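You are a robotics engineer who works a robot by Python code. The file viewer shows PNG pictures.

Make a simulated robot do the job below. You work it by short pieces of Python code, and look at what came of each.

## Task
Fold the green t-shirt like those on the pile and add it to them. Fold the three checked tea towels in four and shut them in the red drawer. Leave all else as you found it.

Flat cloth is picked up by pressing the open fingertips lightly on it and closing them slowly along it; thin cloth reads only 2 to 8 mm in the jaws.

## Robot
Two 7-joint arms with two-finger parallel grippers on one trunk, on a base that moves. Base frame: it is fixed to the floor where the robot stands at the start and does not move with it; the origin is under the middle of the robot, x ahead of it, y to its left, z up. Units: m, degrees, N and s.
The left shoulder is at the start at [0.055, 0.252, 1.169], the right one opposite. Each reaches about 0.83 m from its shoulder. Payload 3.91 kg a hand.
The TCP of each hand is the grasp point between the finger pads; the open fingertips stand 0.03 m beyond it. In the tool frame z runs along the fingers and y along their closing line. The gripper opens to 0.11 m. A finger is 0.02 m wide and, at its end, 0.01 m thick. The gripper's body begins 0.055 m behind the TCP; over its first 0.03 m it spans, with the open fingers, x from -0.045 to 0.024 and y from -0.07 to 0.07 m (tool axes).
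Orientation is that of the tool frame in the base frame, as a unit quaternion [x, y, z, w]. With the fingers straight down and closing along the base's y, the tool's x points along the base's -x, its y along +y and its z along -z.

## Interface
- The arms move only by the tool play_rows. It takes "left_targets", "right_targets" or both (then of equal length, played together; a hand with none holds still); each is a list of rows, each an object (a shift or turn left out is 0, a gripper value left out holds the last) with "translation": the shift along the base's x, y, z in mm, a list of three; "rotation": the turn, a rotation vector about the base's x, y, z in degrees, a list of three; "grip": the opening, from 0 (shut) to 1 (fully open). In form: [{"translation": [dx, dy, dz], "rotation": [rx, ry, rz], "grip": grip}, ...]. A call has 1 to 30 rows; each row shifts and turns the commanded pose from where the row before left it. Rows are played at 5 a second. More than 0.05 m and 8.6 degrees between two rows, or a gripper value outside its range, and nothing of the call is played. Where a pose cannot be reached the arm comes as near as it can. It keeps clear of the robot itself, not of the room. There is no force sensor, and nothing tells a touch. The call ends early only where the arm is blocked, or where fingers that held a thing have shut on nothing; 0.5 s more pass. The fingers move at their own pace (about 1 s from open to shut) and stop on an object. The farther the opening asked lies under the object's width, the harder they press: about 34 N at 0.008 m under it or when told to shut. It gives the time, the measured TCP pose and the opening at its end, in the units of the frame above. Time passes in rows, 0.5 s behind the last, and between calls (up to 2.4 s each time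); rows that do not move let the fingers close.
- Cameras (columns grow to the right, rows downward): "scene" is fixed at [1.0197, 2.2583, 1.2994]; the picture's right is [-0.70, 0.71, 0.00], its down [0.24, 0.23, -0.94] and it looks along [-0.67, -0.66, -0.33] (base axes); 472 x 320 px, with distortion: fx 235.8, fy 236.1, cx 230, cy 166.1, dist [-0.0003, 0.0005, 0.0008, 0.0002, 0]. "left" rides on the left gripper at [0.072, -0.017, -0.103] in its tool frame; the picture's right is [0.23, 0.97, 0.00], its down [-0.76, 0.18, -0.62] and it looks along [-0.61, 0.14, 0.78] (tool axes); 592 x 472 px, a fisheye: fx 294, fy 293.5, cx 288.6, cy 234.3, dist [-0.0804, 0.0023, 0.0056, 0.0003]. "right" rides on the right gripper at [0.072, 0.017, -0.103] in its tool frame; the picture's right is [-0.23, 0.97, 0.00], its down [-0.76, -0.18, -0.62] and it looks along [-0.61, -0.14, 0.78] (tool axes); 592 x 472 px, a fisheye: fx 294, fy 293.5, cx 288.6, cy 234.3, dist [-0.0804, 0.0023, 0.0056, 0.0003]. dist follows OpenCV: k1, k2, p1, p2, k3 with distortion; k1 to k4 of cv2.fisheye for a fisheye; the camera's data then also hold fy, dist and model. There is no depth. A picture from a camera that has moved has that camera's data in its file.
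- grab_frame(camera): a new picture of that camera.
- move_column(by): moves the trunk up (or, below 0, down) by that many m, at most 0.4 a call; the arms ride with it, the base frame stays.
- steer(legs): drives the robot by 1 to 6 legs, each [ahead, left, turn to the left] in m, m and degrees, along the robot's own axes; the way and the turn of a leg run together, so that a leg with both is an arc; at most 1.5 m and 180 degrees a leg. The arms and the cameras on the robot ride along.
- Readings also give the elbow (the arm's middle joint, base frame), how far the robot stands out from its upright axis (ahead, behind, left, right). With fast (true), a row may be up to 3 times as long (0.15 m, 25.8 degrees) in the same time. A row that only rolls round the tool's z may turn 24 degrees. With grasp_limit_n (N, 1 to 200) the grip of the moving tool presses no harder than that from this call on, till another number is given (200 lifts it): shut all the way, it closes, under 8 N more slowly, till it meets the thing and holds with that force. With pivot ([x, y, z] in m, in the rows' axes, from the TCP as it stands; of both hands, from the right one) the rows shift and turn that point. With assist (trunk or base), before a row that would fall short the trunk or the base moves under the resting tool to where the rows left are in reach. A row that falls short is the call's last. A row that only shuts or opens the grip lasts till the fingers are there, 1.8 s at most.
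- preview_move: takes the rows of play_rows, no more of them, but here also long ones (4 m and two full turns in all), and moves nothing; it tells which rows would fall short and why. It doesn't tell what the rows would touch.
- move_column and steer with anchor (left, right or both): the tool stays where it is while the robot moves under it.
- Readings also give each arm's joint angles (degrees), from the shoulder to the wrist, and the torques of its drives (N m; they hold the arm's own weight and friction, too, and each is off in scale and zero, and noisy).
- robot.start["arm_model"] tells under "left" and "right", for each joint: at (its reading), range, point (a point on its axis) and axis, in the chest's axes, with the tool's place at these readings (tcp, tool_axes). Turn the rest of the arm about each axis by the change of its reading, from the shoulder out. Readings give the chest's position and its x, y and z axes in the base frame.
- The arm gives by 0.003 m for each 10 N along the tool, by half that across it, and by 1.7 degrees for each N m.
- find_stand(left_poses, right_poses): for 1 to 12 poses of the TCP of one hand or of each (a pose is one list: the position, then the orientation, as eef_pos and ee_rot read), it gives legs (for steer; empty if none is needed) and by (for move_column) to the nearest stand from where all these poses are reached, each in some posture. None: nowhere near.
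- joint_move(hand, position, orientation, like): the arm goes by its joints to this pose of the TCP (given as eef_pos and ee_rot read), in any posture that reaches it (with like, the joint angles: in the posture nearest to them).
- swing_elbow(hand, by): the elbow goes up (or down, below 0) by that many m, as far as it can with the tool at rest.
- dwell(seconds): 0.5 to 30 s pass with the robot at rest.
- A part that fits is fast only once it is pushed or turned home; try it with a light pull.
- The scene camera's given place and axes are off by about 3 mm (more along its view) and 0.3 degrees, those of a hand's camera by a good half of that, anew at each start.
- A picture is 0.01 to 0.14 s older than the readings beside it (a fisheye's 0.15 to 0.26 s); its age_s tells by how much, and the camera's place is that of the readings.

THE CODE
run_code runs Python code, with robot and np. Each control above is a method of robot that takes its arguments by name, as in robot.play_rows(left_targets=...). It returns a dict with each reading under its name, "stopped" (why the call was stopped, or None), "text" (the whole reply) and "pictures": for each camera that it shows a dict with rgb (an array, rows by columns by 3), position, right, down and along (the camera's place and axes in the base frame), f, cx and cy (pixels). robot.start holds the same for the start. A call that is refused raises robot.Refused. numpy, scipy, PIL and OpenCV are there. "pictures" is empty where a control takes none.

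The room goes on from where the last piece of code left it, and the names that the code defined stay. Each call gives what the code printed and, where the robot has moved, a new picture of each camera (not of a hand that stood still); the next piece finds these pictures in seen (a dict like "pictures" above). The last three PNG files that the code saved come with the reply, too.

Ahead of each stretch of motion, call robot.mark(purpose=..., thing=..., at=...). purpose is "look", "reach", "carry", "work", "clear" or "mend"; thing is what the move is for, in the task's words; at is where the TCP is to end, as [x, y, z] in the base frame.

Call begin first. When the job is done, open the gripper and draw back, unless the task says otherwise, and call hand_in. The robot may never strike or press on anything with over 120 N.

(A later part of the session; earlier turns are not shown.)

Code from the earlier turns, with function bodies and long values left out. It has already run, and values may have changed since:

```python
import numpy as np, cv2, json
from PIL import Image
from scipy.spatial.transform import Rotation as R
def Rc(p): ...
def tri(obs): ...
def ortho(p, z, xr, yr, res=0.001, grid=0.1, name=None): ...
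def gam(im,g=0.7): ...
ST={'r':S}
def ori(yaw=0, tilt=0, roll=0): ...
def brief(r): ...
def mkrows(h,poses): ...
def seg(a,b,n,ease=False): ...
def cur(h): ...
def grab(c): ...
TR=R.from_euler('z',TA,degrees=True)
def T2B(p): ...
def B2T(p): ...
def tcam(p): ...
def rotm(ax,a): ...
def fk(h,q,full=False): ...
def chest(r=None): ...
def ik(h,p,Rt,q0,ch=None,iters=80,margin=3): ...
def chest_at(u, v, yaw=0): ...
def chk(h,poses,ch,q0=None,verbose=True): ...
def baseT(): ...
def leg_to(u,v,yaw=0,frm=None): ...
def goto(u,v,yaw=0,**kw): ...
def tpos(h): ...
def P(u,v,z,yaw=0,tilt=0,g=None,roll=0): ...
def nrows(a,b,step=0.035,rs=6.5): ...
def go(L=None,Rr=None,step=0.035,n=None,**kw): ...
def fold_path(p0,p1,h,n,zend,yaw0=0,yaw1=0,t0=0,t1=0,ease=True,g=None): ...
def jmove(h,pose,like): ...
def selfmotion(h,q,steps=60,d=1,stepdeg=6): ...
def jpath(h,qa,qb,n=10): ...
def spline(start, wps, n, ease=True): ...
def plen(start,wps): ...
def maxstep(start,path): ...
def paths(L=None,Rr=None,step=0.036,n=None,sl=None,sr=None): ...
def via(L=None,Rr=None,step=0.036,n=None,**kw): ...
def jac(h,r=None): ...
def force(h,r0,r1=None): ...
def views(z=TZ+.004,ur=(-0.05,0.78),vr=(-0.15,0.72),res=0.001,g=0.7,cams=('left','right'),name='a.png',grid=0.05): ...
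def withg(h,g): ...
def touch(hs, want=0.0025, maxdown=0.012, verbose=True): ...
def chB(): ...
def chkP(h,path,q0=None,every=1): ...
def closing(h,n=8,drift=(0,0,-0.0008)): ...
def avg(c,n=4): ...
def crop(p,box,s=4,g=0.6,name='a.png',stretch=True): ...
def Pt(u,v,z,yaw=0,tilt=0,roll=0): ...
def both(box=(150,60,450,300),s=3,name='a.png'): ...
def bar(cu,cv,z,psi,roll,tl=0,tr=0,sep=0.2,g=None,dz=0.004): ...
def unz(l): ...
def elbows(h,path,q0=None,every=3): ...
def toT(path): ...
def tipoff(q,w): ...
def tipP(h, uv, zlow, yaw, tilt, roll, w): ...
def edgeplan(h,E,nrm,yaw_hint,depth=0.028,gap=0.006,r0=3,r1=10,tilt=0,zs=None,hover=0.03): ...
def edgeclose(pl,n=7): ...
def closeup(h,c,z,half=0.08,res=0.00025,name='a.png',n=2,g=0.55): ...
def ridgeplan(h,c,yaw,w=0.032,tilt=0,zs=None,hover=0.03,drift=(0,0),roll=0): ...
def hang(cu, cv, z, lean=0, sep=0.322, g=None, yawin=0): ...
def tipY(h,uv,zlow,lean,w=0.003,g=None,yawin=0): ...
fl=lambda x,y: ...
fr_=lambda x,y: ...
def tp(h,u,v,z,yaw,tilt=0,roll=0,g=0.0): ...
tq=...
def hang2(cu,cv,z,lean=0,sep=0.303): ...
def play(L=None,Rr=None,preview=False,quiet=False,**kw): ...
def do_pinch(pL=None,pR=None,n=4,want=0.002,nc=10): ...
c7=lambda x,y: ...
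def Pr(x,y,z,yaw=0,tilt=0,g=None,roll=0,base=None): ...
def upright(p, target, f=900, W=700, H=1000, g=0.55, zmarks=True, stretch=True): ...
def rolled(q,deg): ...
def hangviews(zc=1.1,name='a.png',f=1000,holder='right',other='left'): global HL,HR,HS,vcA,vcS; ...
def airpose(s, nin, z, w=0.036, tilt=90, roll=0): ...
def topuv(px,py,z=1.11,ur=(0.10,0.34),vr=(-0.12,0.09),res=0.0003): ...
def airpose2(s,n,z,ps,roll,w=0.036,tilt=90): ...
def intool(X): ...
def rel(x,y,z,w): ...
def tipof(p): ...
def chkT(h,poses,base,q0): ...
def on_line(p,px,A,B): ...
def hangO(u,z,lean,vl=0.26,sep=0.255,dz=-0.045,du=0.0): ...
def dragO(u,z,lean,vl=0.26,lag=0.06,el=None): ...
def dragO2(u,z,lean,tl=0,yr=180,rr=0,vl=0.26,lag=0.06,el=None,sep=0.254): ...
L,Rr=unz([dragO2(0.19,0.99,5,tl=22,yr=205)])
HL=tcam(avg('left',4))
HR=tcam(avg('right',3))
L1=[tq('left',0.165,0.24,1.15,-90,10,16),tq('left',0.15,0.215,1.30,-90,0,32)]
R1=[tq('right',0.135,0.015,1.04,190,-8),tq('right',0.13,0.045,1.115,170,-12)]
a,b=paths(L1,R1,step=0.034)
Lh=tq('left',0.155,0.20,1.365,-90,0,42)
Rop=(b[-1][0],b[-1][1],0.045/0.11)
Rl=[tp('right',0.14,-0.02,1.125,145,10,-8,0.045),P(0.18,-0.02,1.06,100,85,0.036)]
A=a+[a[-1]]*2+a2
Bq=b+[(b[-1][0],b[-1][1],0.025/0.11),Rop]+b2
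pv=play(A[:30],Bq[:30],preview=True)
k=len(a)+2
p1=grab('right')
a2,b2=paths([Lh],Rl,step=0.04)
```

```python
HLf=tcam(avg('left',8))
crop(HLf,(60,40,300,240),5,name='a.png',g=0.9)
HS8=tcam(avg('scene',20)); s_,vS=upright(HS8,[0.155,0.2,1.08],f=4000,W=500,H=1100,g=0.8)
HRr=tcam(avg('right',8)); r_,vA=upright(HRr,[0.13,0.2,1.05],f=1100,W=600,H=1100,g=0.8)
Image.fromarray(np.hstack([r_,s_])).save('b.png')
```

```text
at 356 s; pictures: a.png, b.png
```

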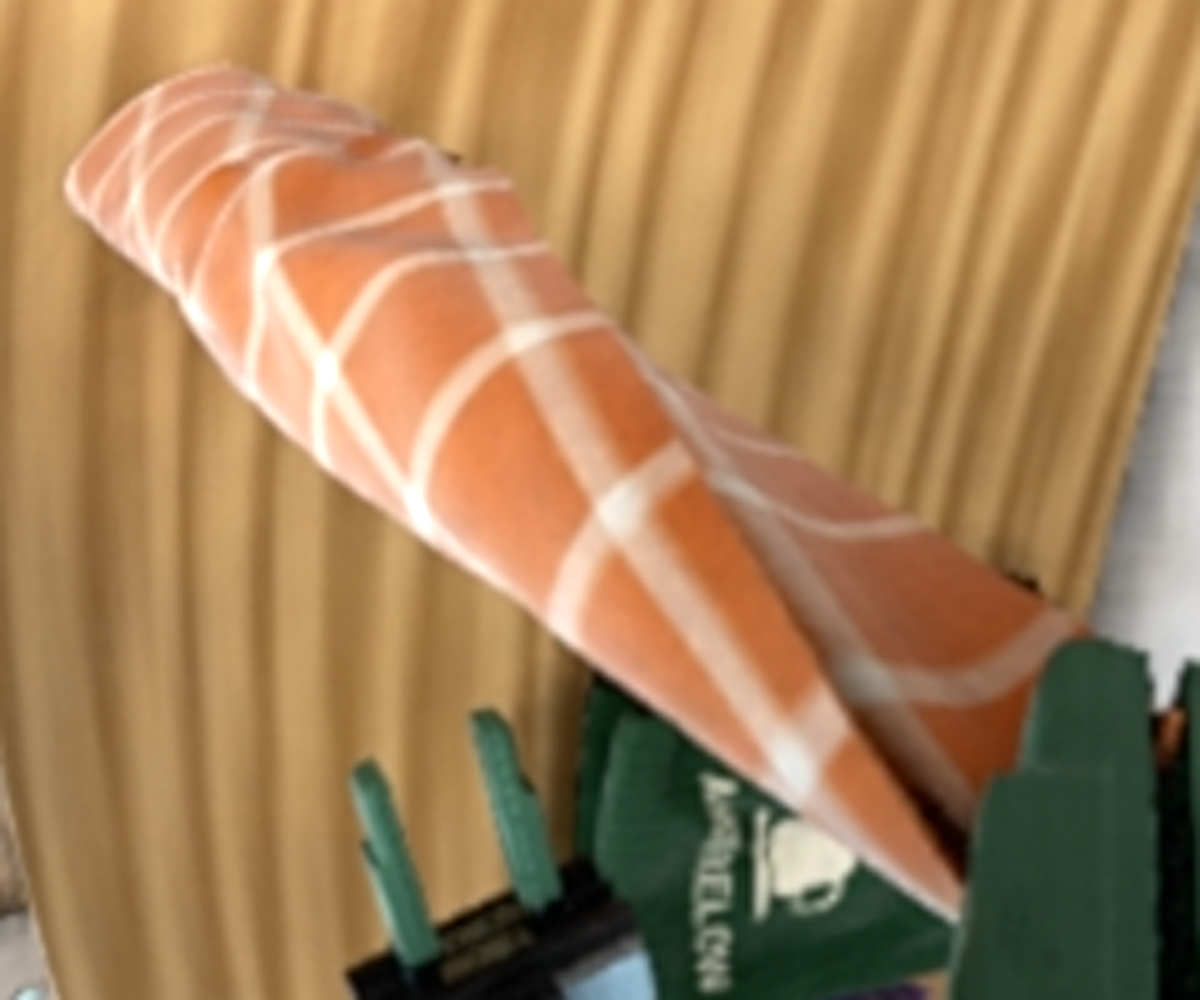

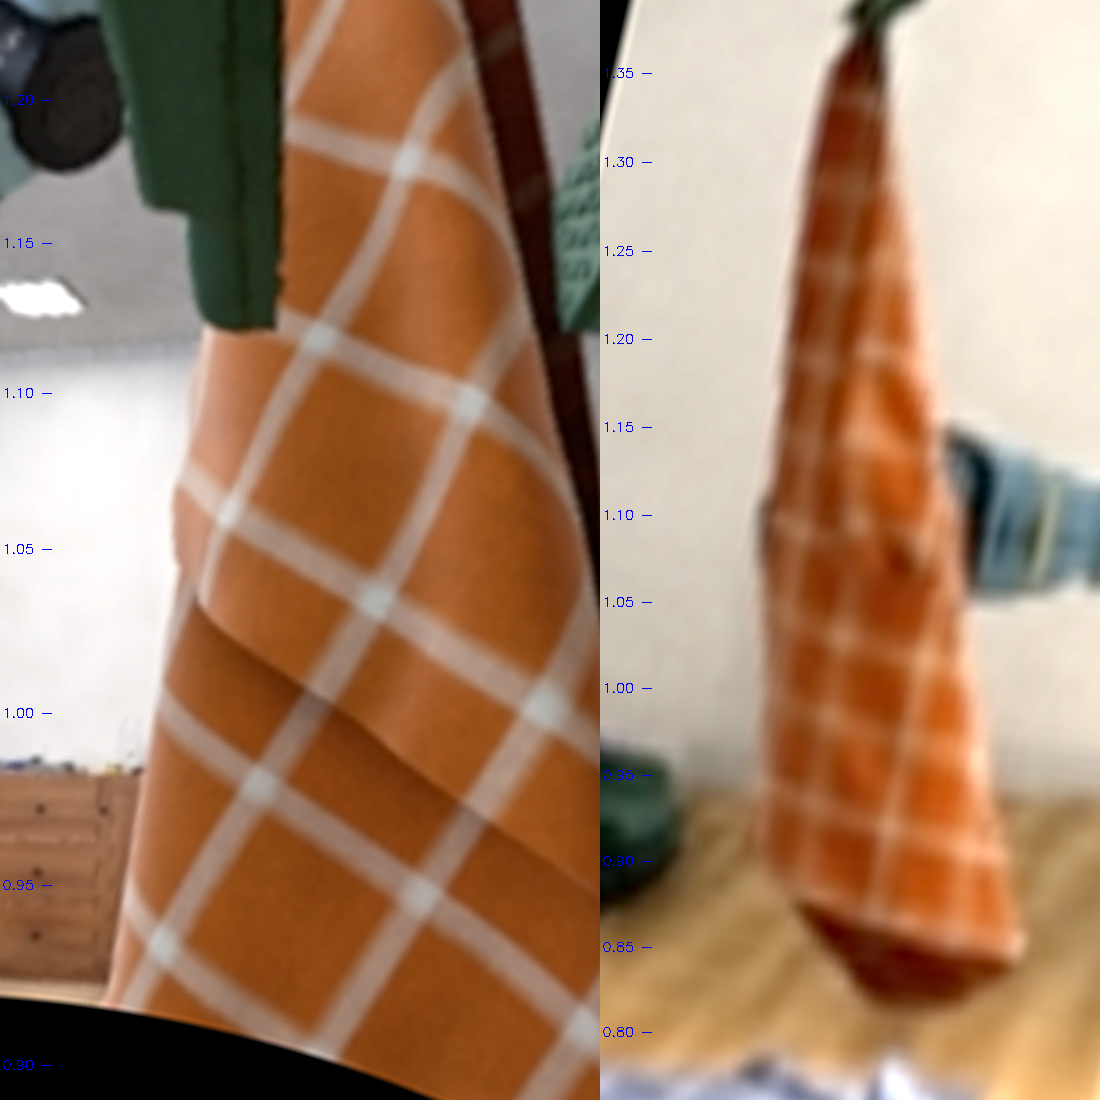

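```python
def holdL(u,v,z,spin,lean=42):
    q=rolled(ori(-90,0,lean),spin); c=np.array([u,v,z])-q.apply([0,0,0.03]); return (T2B(c),TR*q,None)
W=[holdL(0.154,0.20,1.385,100)]
pv=via(W,preview=True,quiet=True,n=14)
if 'every row' in pv['text']:
    robot.mark(purpose='mend',thing='orange tea towel',at=[float(x) for x in W[0][0]])
    via(W,n=14)
def hv(zc=1.08,f=700):
    global HLf,HRr,HS8,vA,vS
    HLf=tcam(avg('left',4)); HS8=tcam(avg('scene',12)); HRr=tcam(avg('right',4))
    t=tipof(cur('left'))
    s_,vS=upright(HS8,[t[0],t[1],1.08],f=3600,W=450,H=1000,g=0.75); r_,vA=upright(HRr,[t[0],t[1],zc],f=f,W=650,H=1000,g=0.7)
    Image.fromarray(np.hstack([r_,s_])).save('a.png')
    Image.fromarray(cv2.resize(gam(HLf['rgb'][:330],0.8),None,fx=2,fy=2,interpolation=cv2.INTER_CUBIC)).save('b.png')
hv()
```

```text
PREVIEW every row is in reach
t=358.9 stopped=None base=[0.2423, 0.0096, -12.7] chest=[0.2803, 0.0043, 1.1758]
 left p=[0.747  0.0025 1.4076] w=0.0018 q=[157.1, 22.9, -79.0, 84.8, 90.3, -101.5, -127.5] elbow=[0.598, 0.295, 1.3909] err=[-1.8 -0.5  0.3]
 right p=[ 0.7438 -0.2225  1.0601] w=0.0357 q=[83.5, 39.6, -56.4, 80.4, 146.2, -69.1, -79.1] elbow=[0.438, -0.487, 1.0451] err=[-2.  -0.7  0.1]
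at 359 s; pictures: scene, left, a.png, b.png
```

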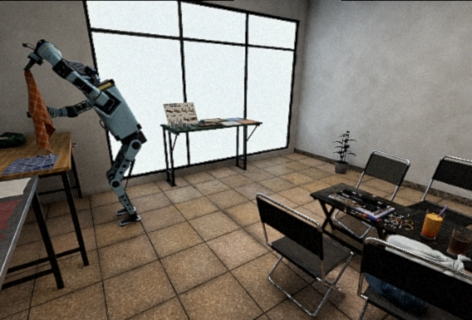

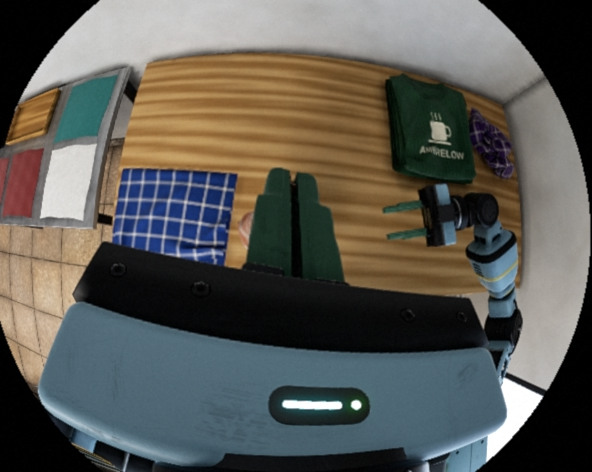

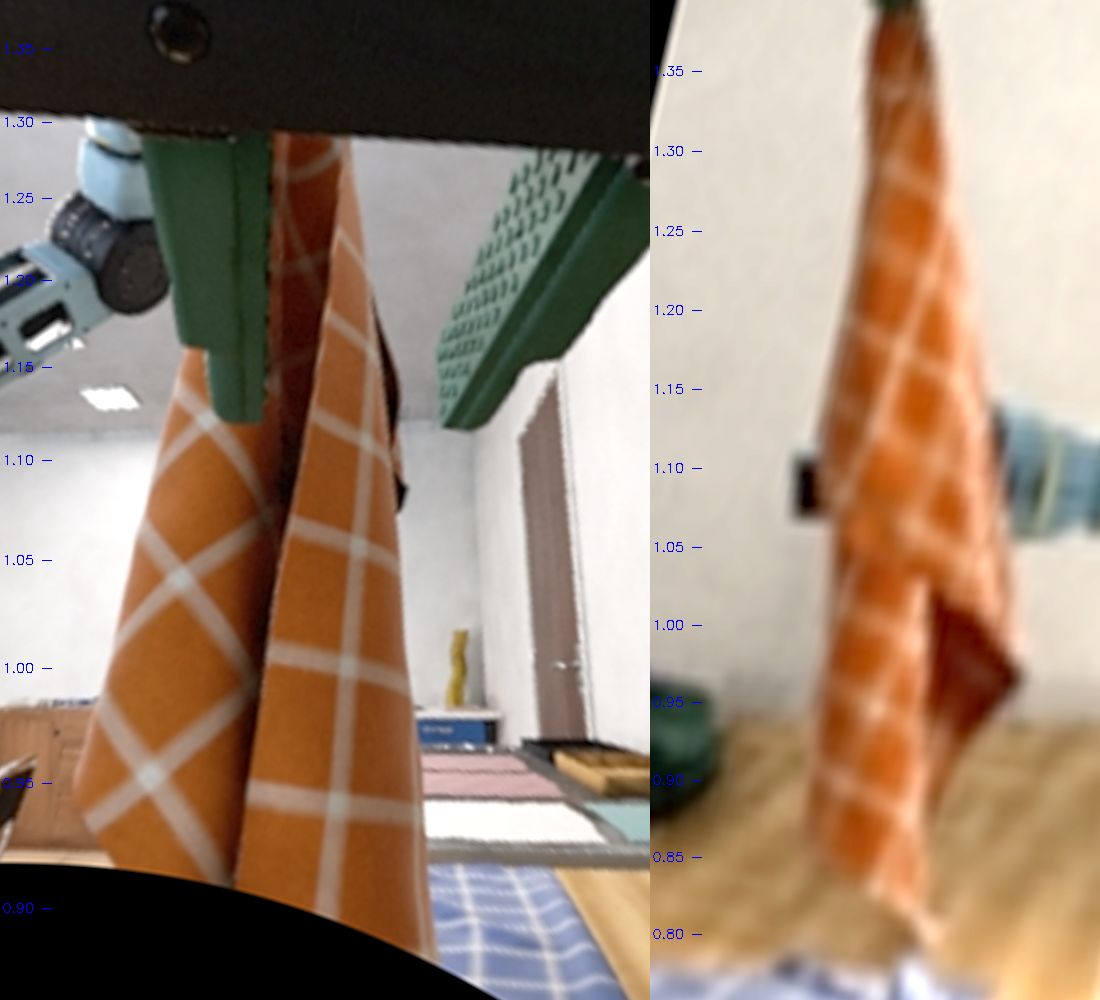

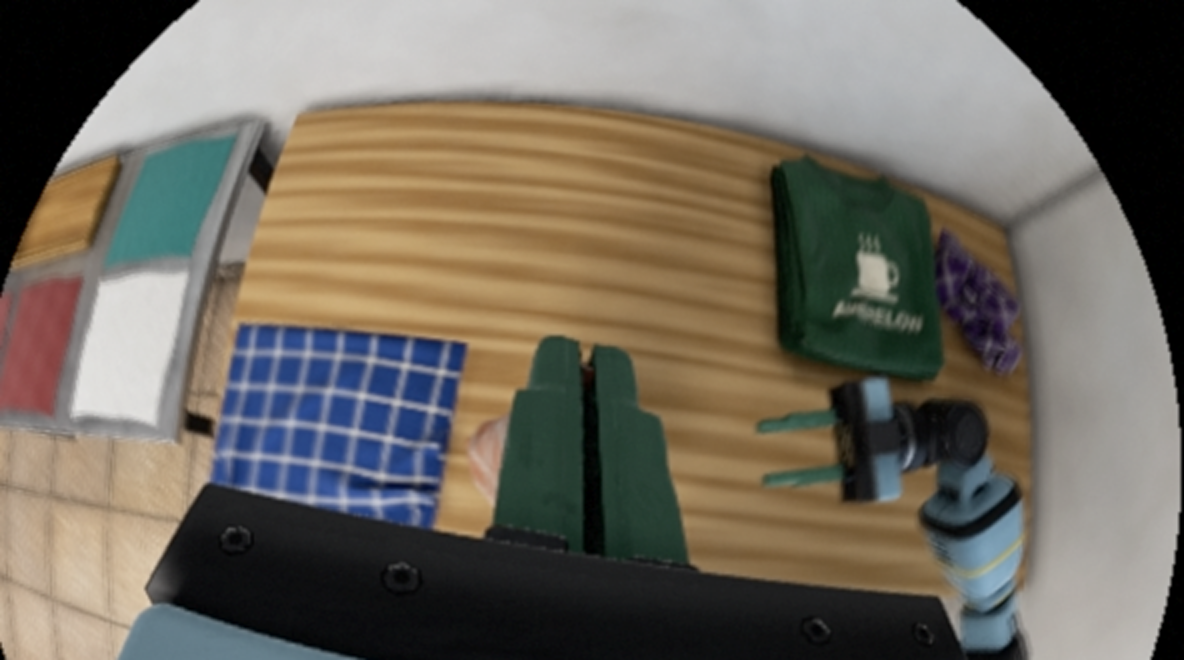

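```python
HRr=tcam(avg('right',10)); HS8=tcam(avg('scene',24))
r_,vA=upright(HRr,[0.19,0.21,1.11],f=2200,W=600,H=900,g=0.55); s_,vS=upright(HS8,[0.17,0.22,1.11],f=7000,W=600,H=900,g=0.75)
Image.fromarray(np.hstack([r_,s_])).save('a.png'); print(HRr['position'])
```

```text
[ 0.1806 -0.1316  0.9977]
at 360 s; pictures: a.png
```

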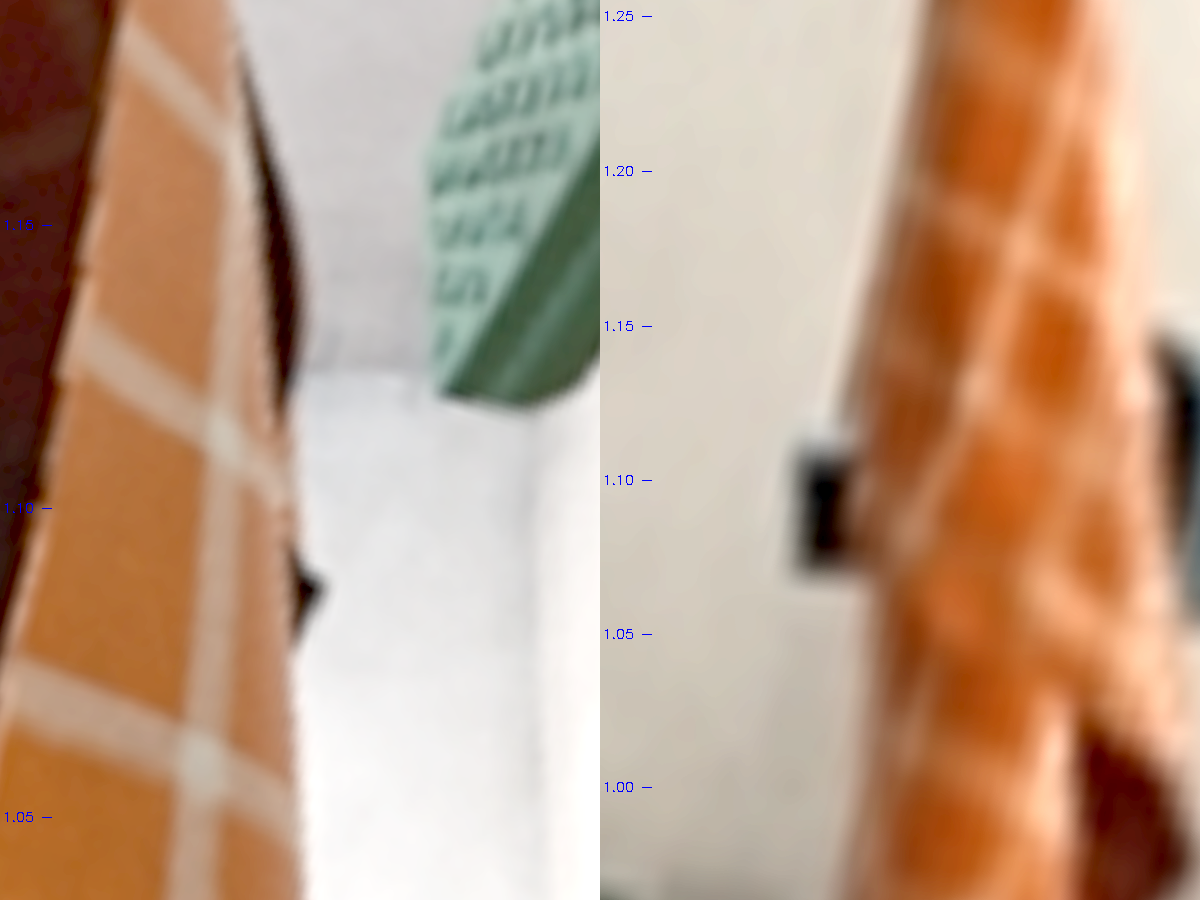

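```python
vA0=vA; C1=np.array([0.194,0.21,1.087])
def rpose(s,n,z,ps,roll=0,w=0.036,tilt=90,C=None,ps0=None):
    # inner pad (tool +y) tip centre: s past the corner along the heading, n toward the roll
    C=C1 if C is None else C; a=np.radians(ps if ps0 is None else ps0); d=np.array([np.cos(a),np.sin(a),0]); nn=np.array([-d[1],d[0],0])
    tip=C+d*s+nn*n; tip[2]=z
    q=rolled(ori(ps,tilt),roll); c=tip-q.apply([0,w/2,0.03])
    return (T2B(c),TR*q,w/0.11)
W=[rpose(-0.06,-0.002,1.07,108)]; Wf=rpose(0.035,0.012,1.085,112)
pv=via(None,W+[Wf],preview=True,quiet=True)
if 'every row' in pv['text']:
    robot.mark(purpose='reach',thing='orange tea towel',at=[float(x) for x in Wf[0]])
    via(None,W,step=0.03)
    HRr=tcam(avg('right',8)); r_,vA=upright(HRr,C1,f=900,W=800,H=900,g=0.55); Image.fromarray(r_).save('a.png')
    crop(tcam(avg('left',4)),(200,130,460,290),4,name='b.png')
```

```text
PREVIEW every row is in reach
t=362.5 stopped=None base=[0.2423, 0.0096, -12.7] chest=[0.2803, 0.0043, 1.1759]
 left p=[0.7471 0.0027 1.4075] w=0.0018 q=[157.0, 22.9, -79.0, 84.9, 90.3, -101.4, -127.4] elbow=[0.598, 0.295, 1.3909] err=[-1.7 -0.3  0.2]
 right p=[ 0.8369 -0.0868  1.0703] w=0.0357 q=[92.4, 5.7, -52.1, 41.0, 138.6, -82.0, -85.0] elbow=[0.5499, -0.325, 1.064] err=[-1.1  1.3  0.3]
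at 363 s; pictures: scene, right, a.png, b.png
```

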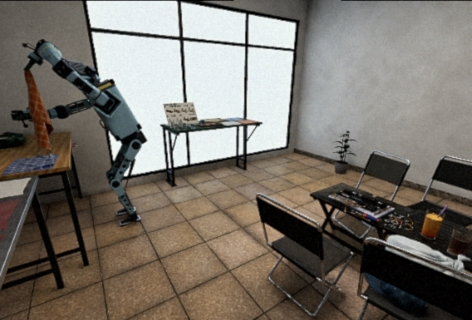

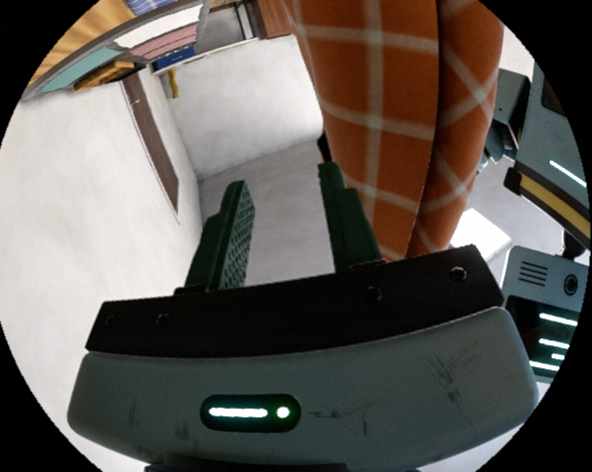

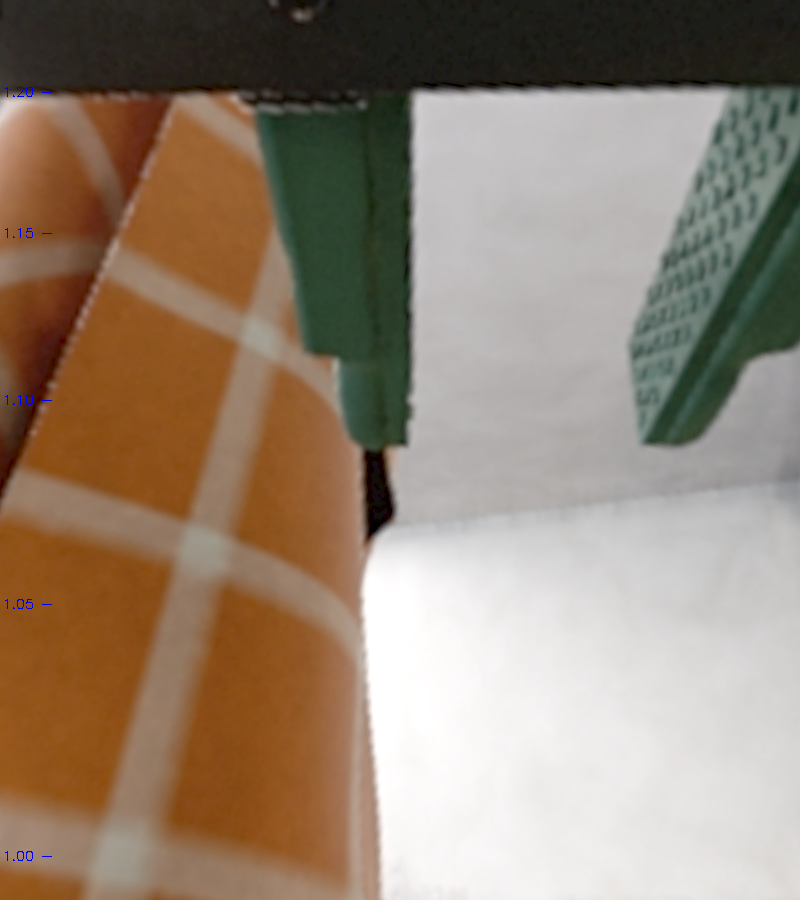

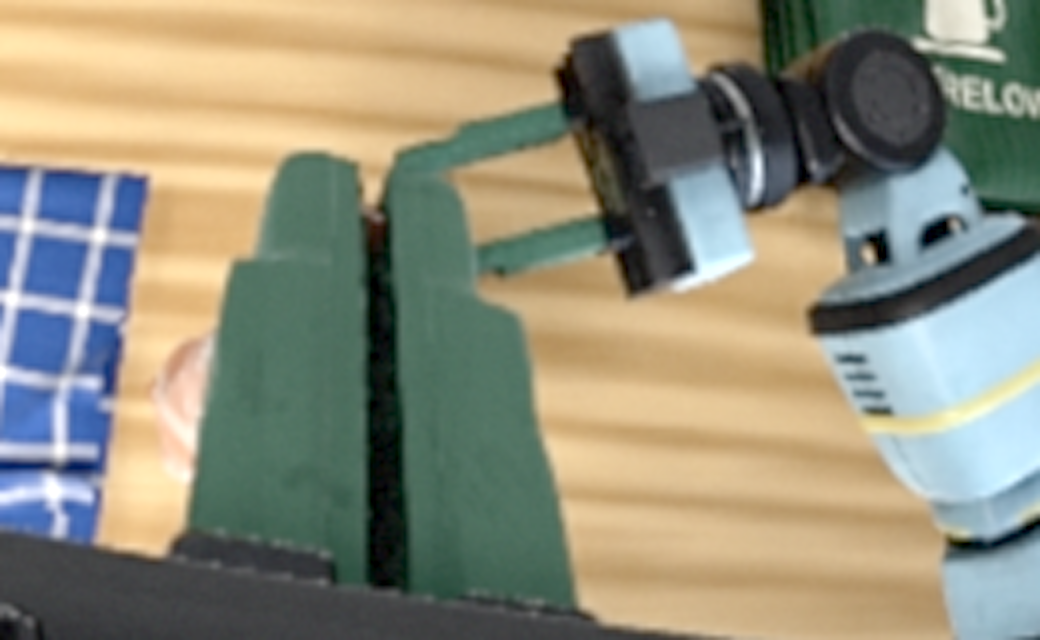

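```python
for a_,b_ in [((325,585),(396,517)),((325,585),(384,455)),((300,640),(368,545)),((300,552),(384,455))]:
    X,e=tri([(vA0,a_),(vA,b_)]); print(a_,b_,X.round(3),np.round(e,4))
# crossings on the roll
for a_,b_ in [((222,440),(262,337)),((203,762),(203,553))]:
    X,e=tri([(vA0,a_),(vA,b_)]); print('roll',X.round(3),np.round(e,4))
crop(HRr,(290,110,360,200),10,name='a.png',g=0.4)
```

```text
(325, 585) (396, 517) [0.192 0.219 1.082] [0.0079 0.0079]
(325, 585) (384, 455) [0.193 0.203 1.084] [0.0013 0.0013]
(300, 640) (368, 545) [0.188 0.209 1.071] [0.0069 0.0069]
(300, 552) (384, 455) [0.189 0.216 1.092] [0.0027 0.0027]
roll [0.177 0.17  1.098] [0.0003 0.0003]
roll [0.175 0.159 1.049] [0.0009 0.0009]
at 363 s; pictures: a.png
```

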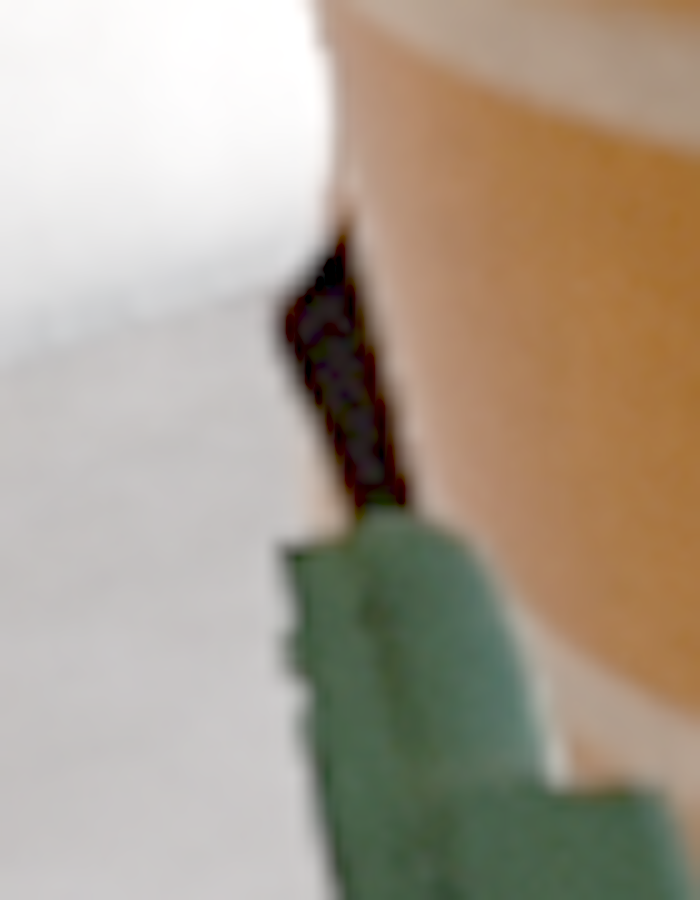

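```python
C1=np.array([0.192,0.205,1.087])
via(None,[rpose(-0.022,-0.004,1.066,108),rpose(-0.010,0.018,1.066,108)],n=5)
HRr=tcam(avg('right',8)); vA1=vA; r_,vA=upright(HRr,C1,f=900,W=800,H=900,g=0.5); 
HS8=tcam(avg('scene',16)); s_,vS=upright(HS8,[0.17,0.22,1.11],f=6000,W=500,H=900,g=0.75)
Image.fromarray(np.hstack([r_,s_])).save('a.png')
```

```text
t=364.0 stopped=None base=[0.2423, 0.0096, -12.7] chest=[0.2803, 0.0043, 1.1759]
 left p=[0.7471 0.0026 1.4076] w=0.0018 q=[157.0, 22.9, -79.0, 84.9, 90.3, -101.4, -127.4] elbow=[0.598, 0.295, 1.3909] err=[-1.7 -0.4  0.3]
 right p=[ 0.8092 -0.0441  1.0665] w=0.0357 q=[87.0, 7.5, -52.3, 56.1, 135.4, -72.5, -79.7] elbow=[0.536, -0.3329, 1.0351] err=[-1.2  0.5  0.5]
at 365 s; pictures: scene, right, a.png
```

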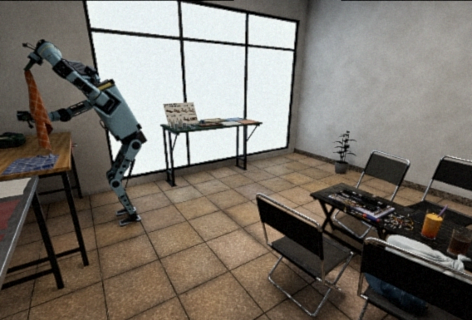

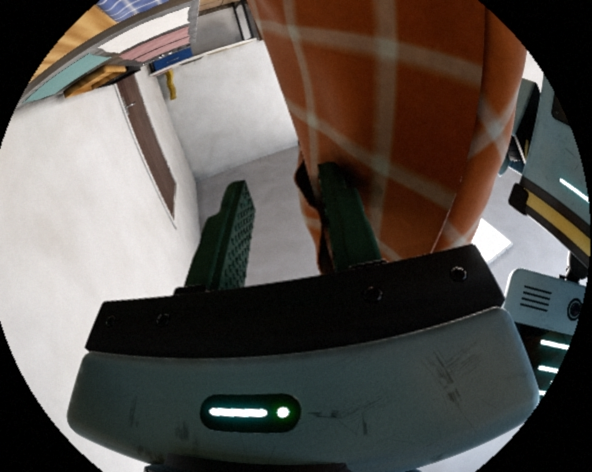

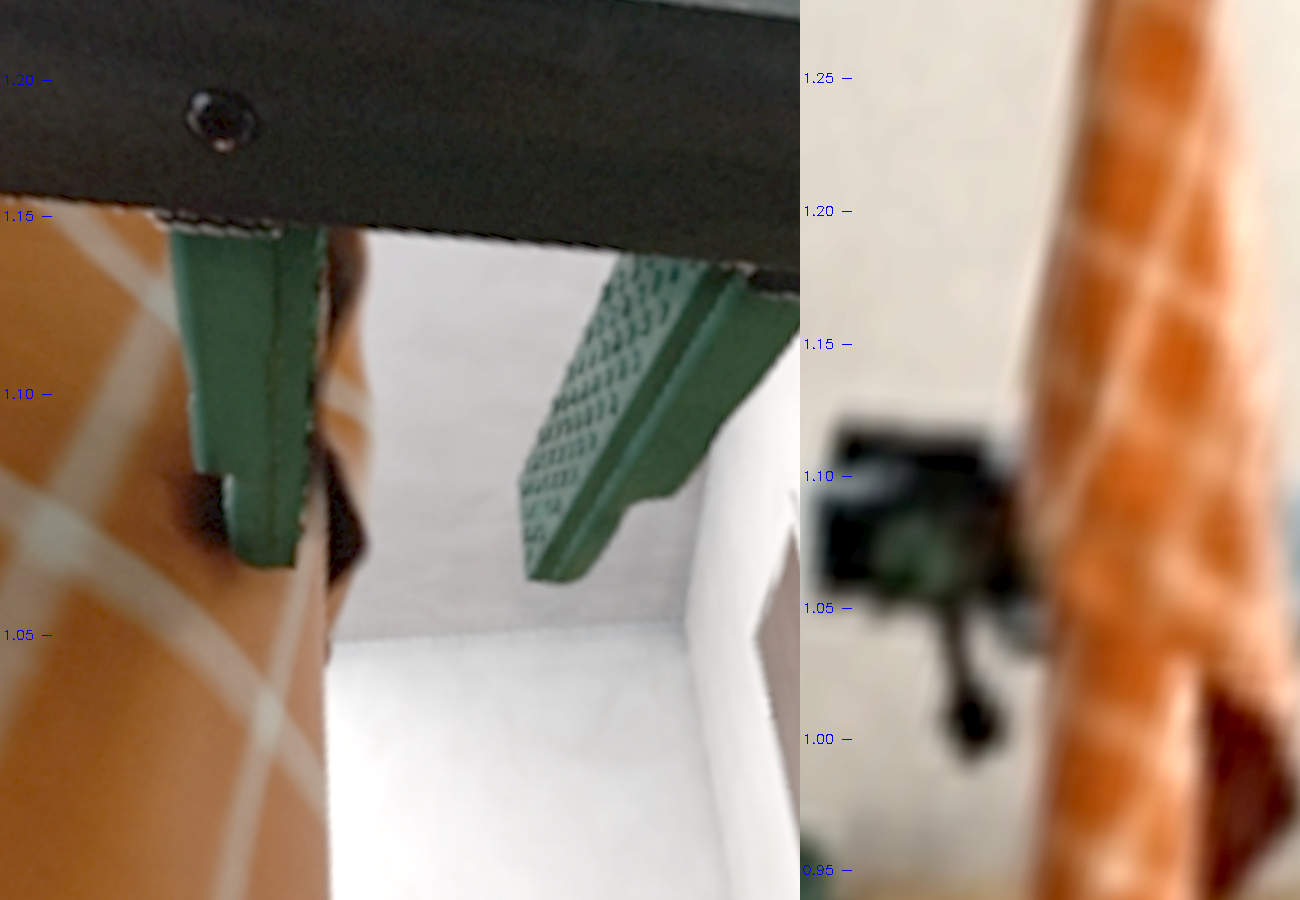

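```python
via(None,[rpose(0.004,0.030,1.063,106,w=0.044,ps0=108),rpose(0.018,0.060,1.063,104,w=0.05,ps0=108)],n=5)
HRr=tcam(avg('right',8)); vA1=vA; r_,vA=upright(HRr,[0.15,0.205,1.087],f=900,W=800,H=900,g=0.5); 
HS8=tcam(avg('scene',16)); s_,vS=upright(HS8,[0.15,0.22,1.11],f=6000,W=500,H=900,g=0.75)
Image.fromarray(np.hstack([r_,s_])).save('a.png')
```

```text
t=367.5 stopped=None base=[0.2423, 0.0096, -12.7] chest=[0.2804, 0.0044, 1.1759]
 left p=[0.7472 0.0028 1.4075] w=0.0018 q=[157.1, 22.9, -79.0, 84.9, 90.3, -101.4, -127.4] elbow=[0.598, 0.295, 1.3909] err=[-1.6 -0.2  0.2]
 right p=[ 0.77  -0.022  1.063] w=0.0489 q=[81.6, 13.7, -55.1, 75.4, 133.2, -58.2, -73.5] elbow=[0.511, -0.363, 1.0083] err=[-0.9 -0.1  0. ]
at 368 s; pictures: scene, right, a.png
```

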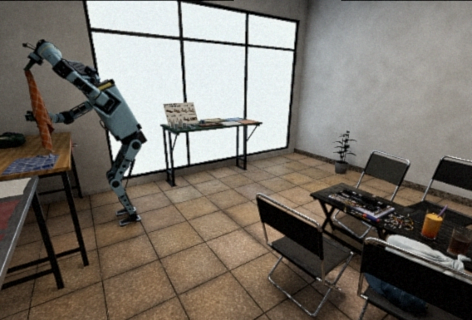

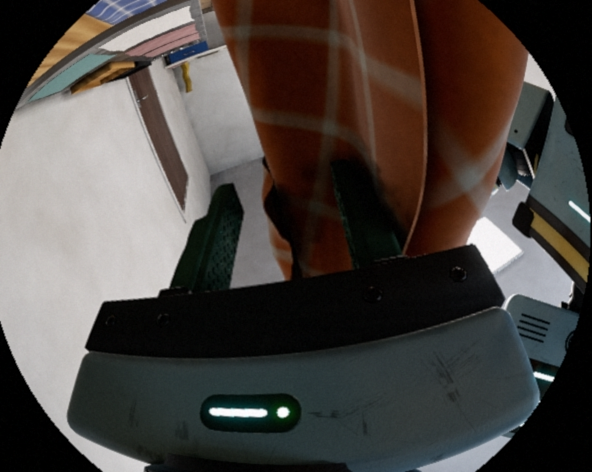

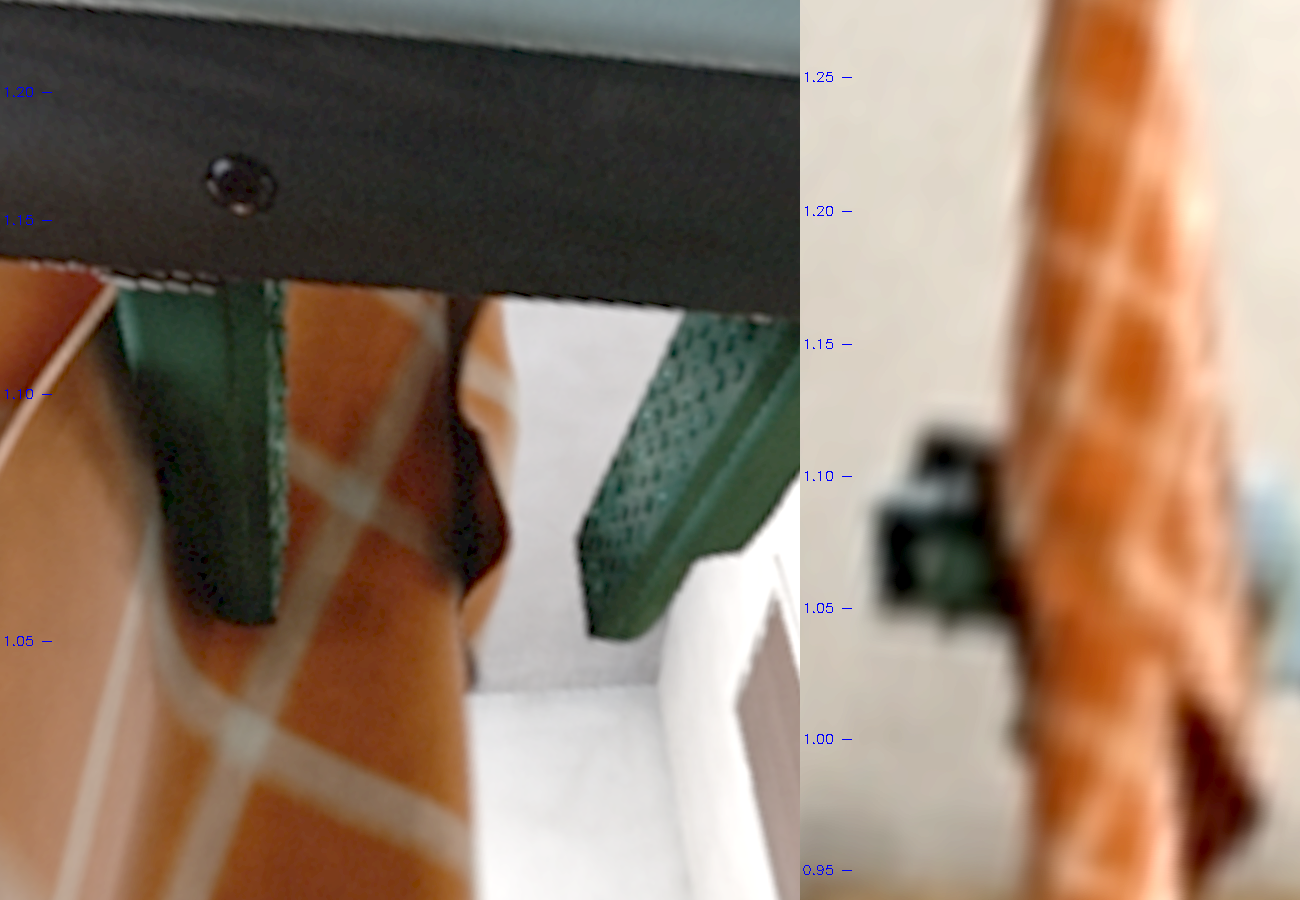

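```python
def holdL(u,v,z,spin,lean=42,yaw=0):
    q=R.from_euler('z',yaw,degrees=True)*rolled(ori(-90,0,lean),spin); c=np.array([u,v,z])-q.apply([0,0,0.03]); return (T2B(c),TR*q,None)
def tipat(u,v,z,yaw,tilt,roll=0,w=None):
    q=rolled(ori(yaw,tilt),roll); c=np.array([u,v,z])-q.apply([0,0,0.03]); return (T2B(c),TR*q,None if w is None else w/0.11)
Ra=[tipat(0.175,0.12,1.055,100,90,0,0.045),tipat(0.175,0.02,1.01,75,88,0,0.04),tipat(0.185,-0.05,0.965,48,86,0,0.038)]
La=[holdL(0.16,0.195,1.375,101),holdL(0.195,0.15,1.32,106,40,-14),holdL(0.275,0.05,1.27,115,38,-32)]
a,b=paths(La,Ra,step=0.028)
print(len(a)); elbows('left',a,every=5);elbows('right',b,every=4)
print([round(float(np.linalg.norm((tipof(x)-tipof(y))[:2])),3) for x,y in zip(a,b)])
pv=play(a,b,preview=True,quiet=True)
if 'every row' in pv['text']:
    robot.mark(purpose='mend',thing='orange tea towel',at=[float(x) for x in La[-1][0]])
    play(a,b); hv(1.0,f=550)
```

```text
15
left 1 [0.139 0.196 1.399] [ 156.   23.  -80.   85.   90. -101. -128.] 0.2mm elbow [-0.073  0.45   1.387]
left 6 [0.169 0.163 1.35 ] [ 149.   22.  -79.   86.   89.  -92. -140.] 0.3mm elbow [-0.047  0.447  1.358]
left 11 [0.222 0.103 1.31 ] [ 142.   14.  -80.   75.   88.  -83. -162.] 0.0mm elbow [-0.016  0.402  1.329]
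left 15 [0.259 0.06  1.294] [ 141.    8.  -84.   66.   90.  -75. -171.] 11.3mm elbow [-0.009  0.365  1.324]
right 1 [0.165 0.164 1.063] [ 81.  16. -54.  76. 134. -59. -74.] 0.3mm elbow [-0.021 -0.22   1.007]
right 5 [0.182 0.072 1.051] [ 77.  27. -50.  82. 135. -58. -74.] 0.0mm elbow [-0.051 -0.287  0.999]
right 9 [ 0.167 -0.013  1.009] [ 62.  45. -46. 102. 131. -35. -71.] 0.0mm elbow [-0.136 -0.375  0.985]
right 13 [ 0.165 -0.062  0.977] [ 55.  55. -49. 112. 124. -10. -66.] 0.1mm elbow [-0.182 -0.414  1.   ]
right 15 [ 0.165 -0.072  0.967] [ 58.  59. -57. 115. 123.   1. -63.] 0.3mm elbow [-0.183 -0.425  1.017]
[0.003, 0.018, 0.035, 0.052, 0.066, 0.081, 0.095, 0.107, 0.115, 0.121, 0.125, 0.129, 0.132, 0.133, 0.135]
PREVIEW left hand would fall short: row 14, 15 (row 14: joint 7 at its end (1 is at the shoulder); short by 0.008 m and 1.0 degrees; another posture of the arm reaches the last pose; with assist the robot looks for a place from which the rows are in reach)
at 369 s; pictures: scene
```

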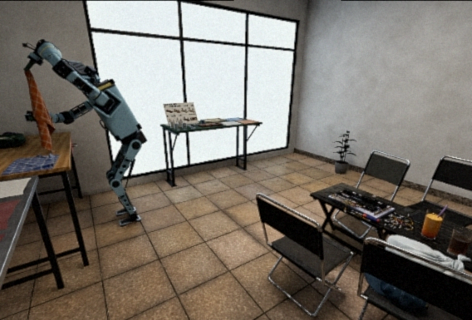

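```python
La=[holdL(0.16,0.195,1.375,100),holdL(0.195,0.15,1.32,100,40,-13),holdL(0.275,0.05,1.27,102,38,-30)]
a,b=paths(La,Ra,step=0.028)
pv=play(a,b,preview=True,quiet=True)
if 'every row' in pv['text']:
    robot.mark(purpose='mend',thing='orange tea towel',at=[float(x) for x in La[-1][0]])
    play(a,b); hv(1.0,f=550)
```

```text
PREVIEW every row is in reach
t=372.3 stopped=None base=[0.2423, 0.0096, -12.7] chest=[0.2802, 0.0046, 1.1761]
 left p=[ 0.8382 -0.1612  1.2937] w=0.0018 q=[138.8, 4.8, -79.1, 59.9, 87.7, -79.8, -163.1] elbow=[0.6462, 0.178, 1.3151] err=[-2.   0.5  0.1]
 right p=[ 0.7183 -0.2692  0.9679] w=0.0369 q=[57.5, 58.7, -55.8, 114.8, 120.8, 0.1, -61.5] elbow=[0.301, -0.537, 1.0171] err=[-1.4  0.3  0.8]
at 373 s; pictures: scene, right, left, a.png, b.png
```

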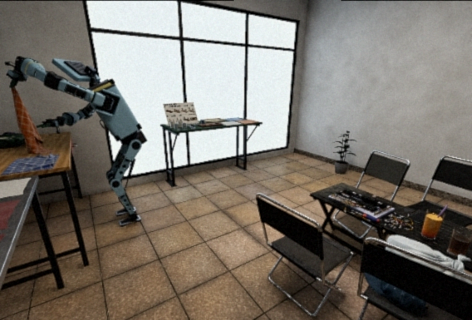

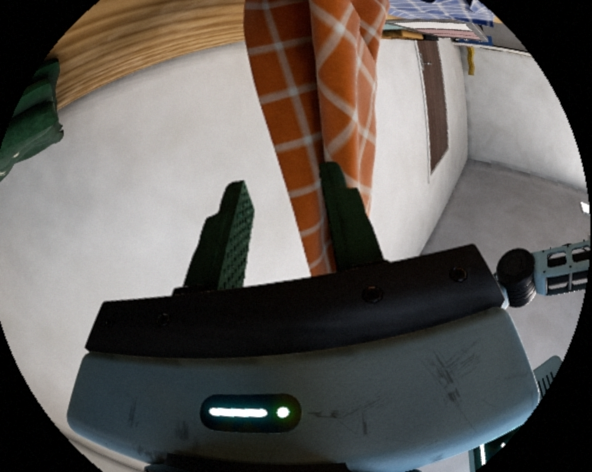

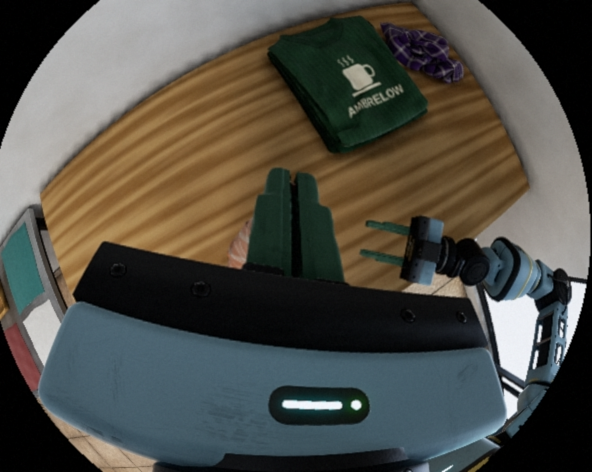

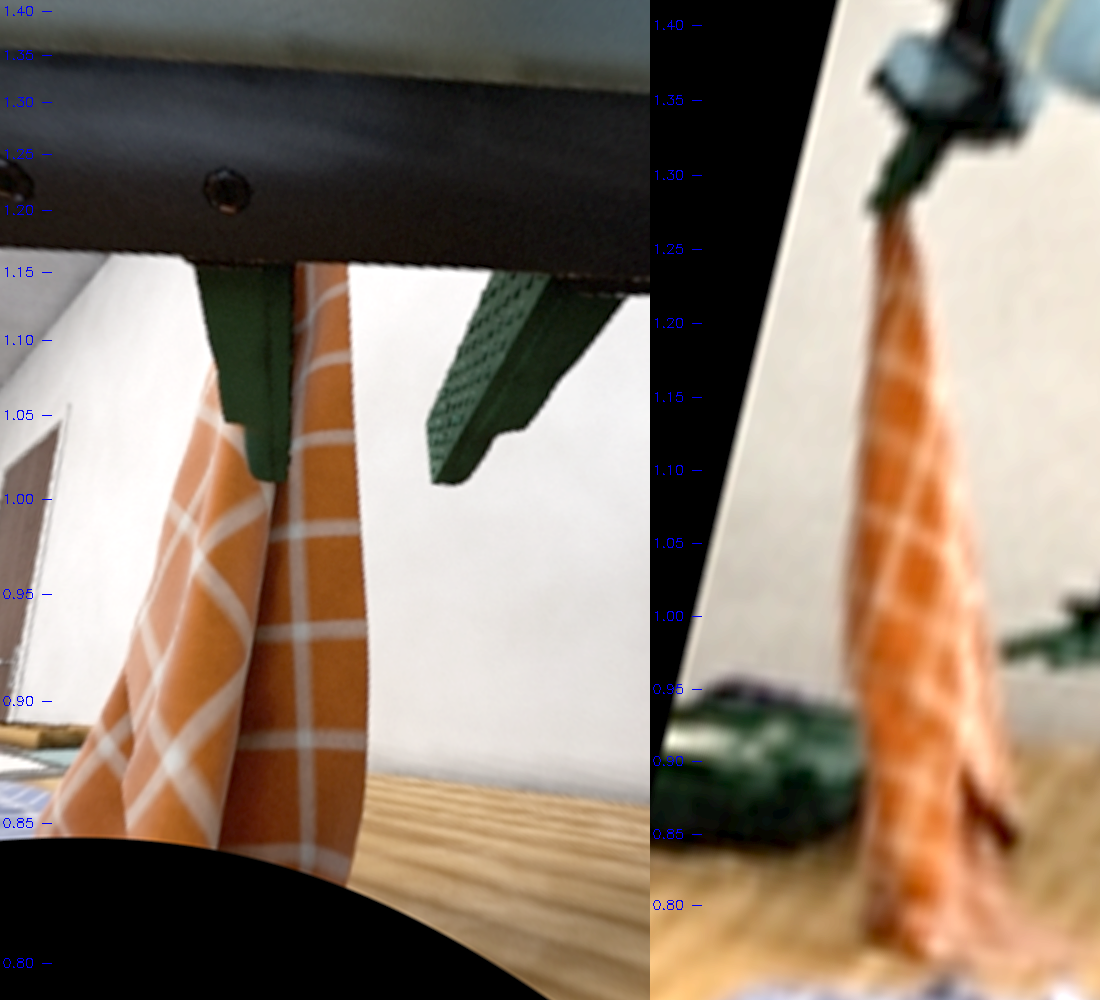

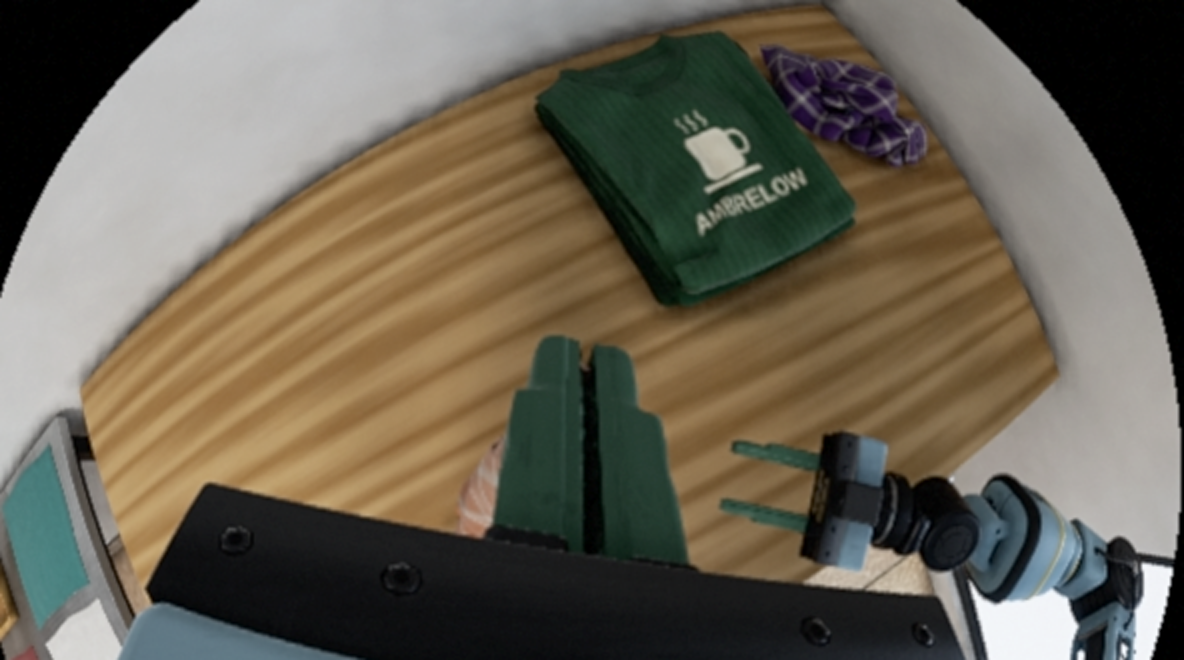

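```python
La=[holdL(0.235,0.0,1.185,100,30,-28)]
Ra=[tipat(0.19,-0.10,0.93,66,76,0,0.04),tipat(0.215,-0.125,0.905,82,66,0,0.04)]
a,b=paths(La,Ra,step=0.03)
print(len(a)); elbows('left',a,every=5);elbows('right',b,every=3)
pv=play(a,b,preview=True,quiet=True)
print(ST['r'].get('robot stands out'),[k for k in ST['r'].keys()])
```

```text
8
left 1 [0.256 0.055 1.287] [ 138.    4.  -79.   60.   88.  -80. -162.] 0.1mm elbow [-0.004  0.345  1.313]
left 6 [0.229 0.018 1.228] [ 135.    1.  -82.   64.   87.  -81. -153.] 0.2mm elbow [0.003 0.324 1.296]
left 8 [0.222 0.007 1.211] [ 135.   -1.  -83.   65.   87.  -81. -150.] 0.1mm elbow [0.005 0.317 1.29 ]
right 1 [ 0.167 -0.082  0.962] [ 53.  58. -49. 112. 121.  -8. -63.] 0.2mm elbow [-0.192 -0.422  1.006]
right 4 [ 0.178 -0.125  0.938] [ 53.  55. -40.  97. 128. -39. -73.] 0.0mm elbow [-0.183 -0.413  0.999]
right 7 [ 0.204 -0.149  0.92 ] [ 66.  48. -45.  78. 125. -64. -79.] 0.0mm elbow [-0.131 -0.388  1.009]
right 8 [ 0.211 -0.152  0.917] [ 70.  46. -46.  73. 124. -69. -81.] 0.0mm elbow [-0.116 -0.379  1.012]
PREVIEW every row is in reach
None ['stopped', 'text', 'clock', 'left_eef_pos', 'left_ee_rot', 'left_width', 'left_joint angles', 'left_joint torques', 'left_elbow', 'right_eef_pos', 'right_ee_rot', 'right_width', 'right_joint angles', 'right_joint torques', 'right_elbow', "left joints allow a turn about the tool's z of", "right joints allow a turn about the tool's z of", 'trunk travel left (down, up)', 'robot x, y, heading', 'stands out', 'chest position', 'chest axes', 'pictures']
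at 373 s; pictures: scene
```

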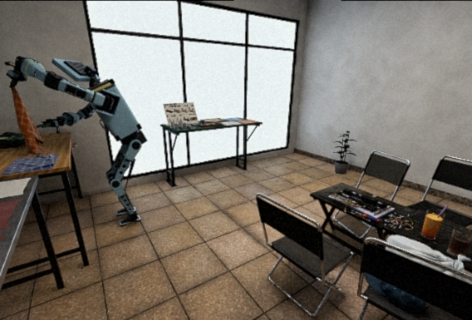

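```python
robot.mark(purpose='mend',thing='orange tea towel',at=[float(x) for x in T2B([0.222,-0.153,1.211])])
play(a,b,quiet=True)
pA=tcam(avg('right',2))
goto(-0.36,-0.065,0)
hv(0.93,f=550)
```

```text
t=376.9 stopped=None base=[0.2117, -0.1469, -13.0] chest=[0.2461, -0.1555, 1.1762]
 left p=[ 0.7562 -0.3655  1.2111] w=0.0018 q=[134.7, -0.5, -83.3, 65.0, 87.5, -81.3, -150.1] elbow=[0.6141, -0.013, 1.2909] err=[0. 0. 0.]
 right p=[ 0.7111 -0.5177  0.9173] w=0.0399 q=[69.0, 46.5, -45.5, 73.7, 123.8, -68.6, -80.0] elbow=[0.342, -0.6669, 1.0121] err=[0. 0. 0.]
baseT [-0.3576 -0.0634 -0.4   ]
at 377 s; pictures: scene, right, left, a.png, b.png
```

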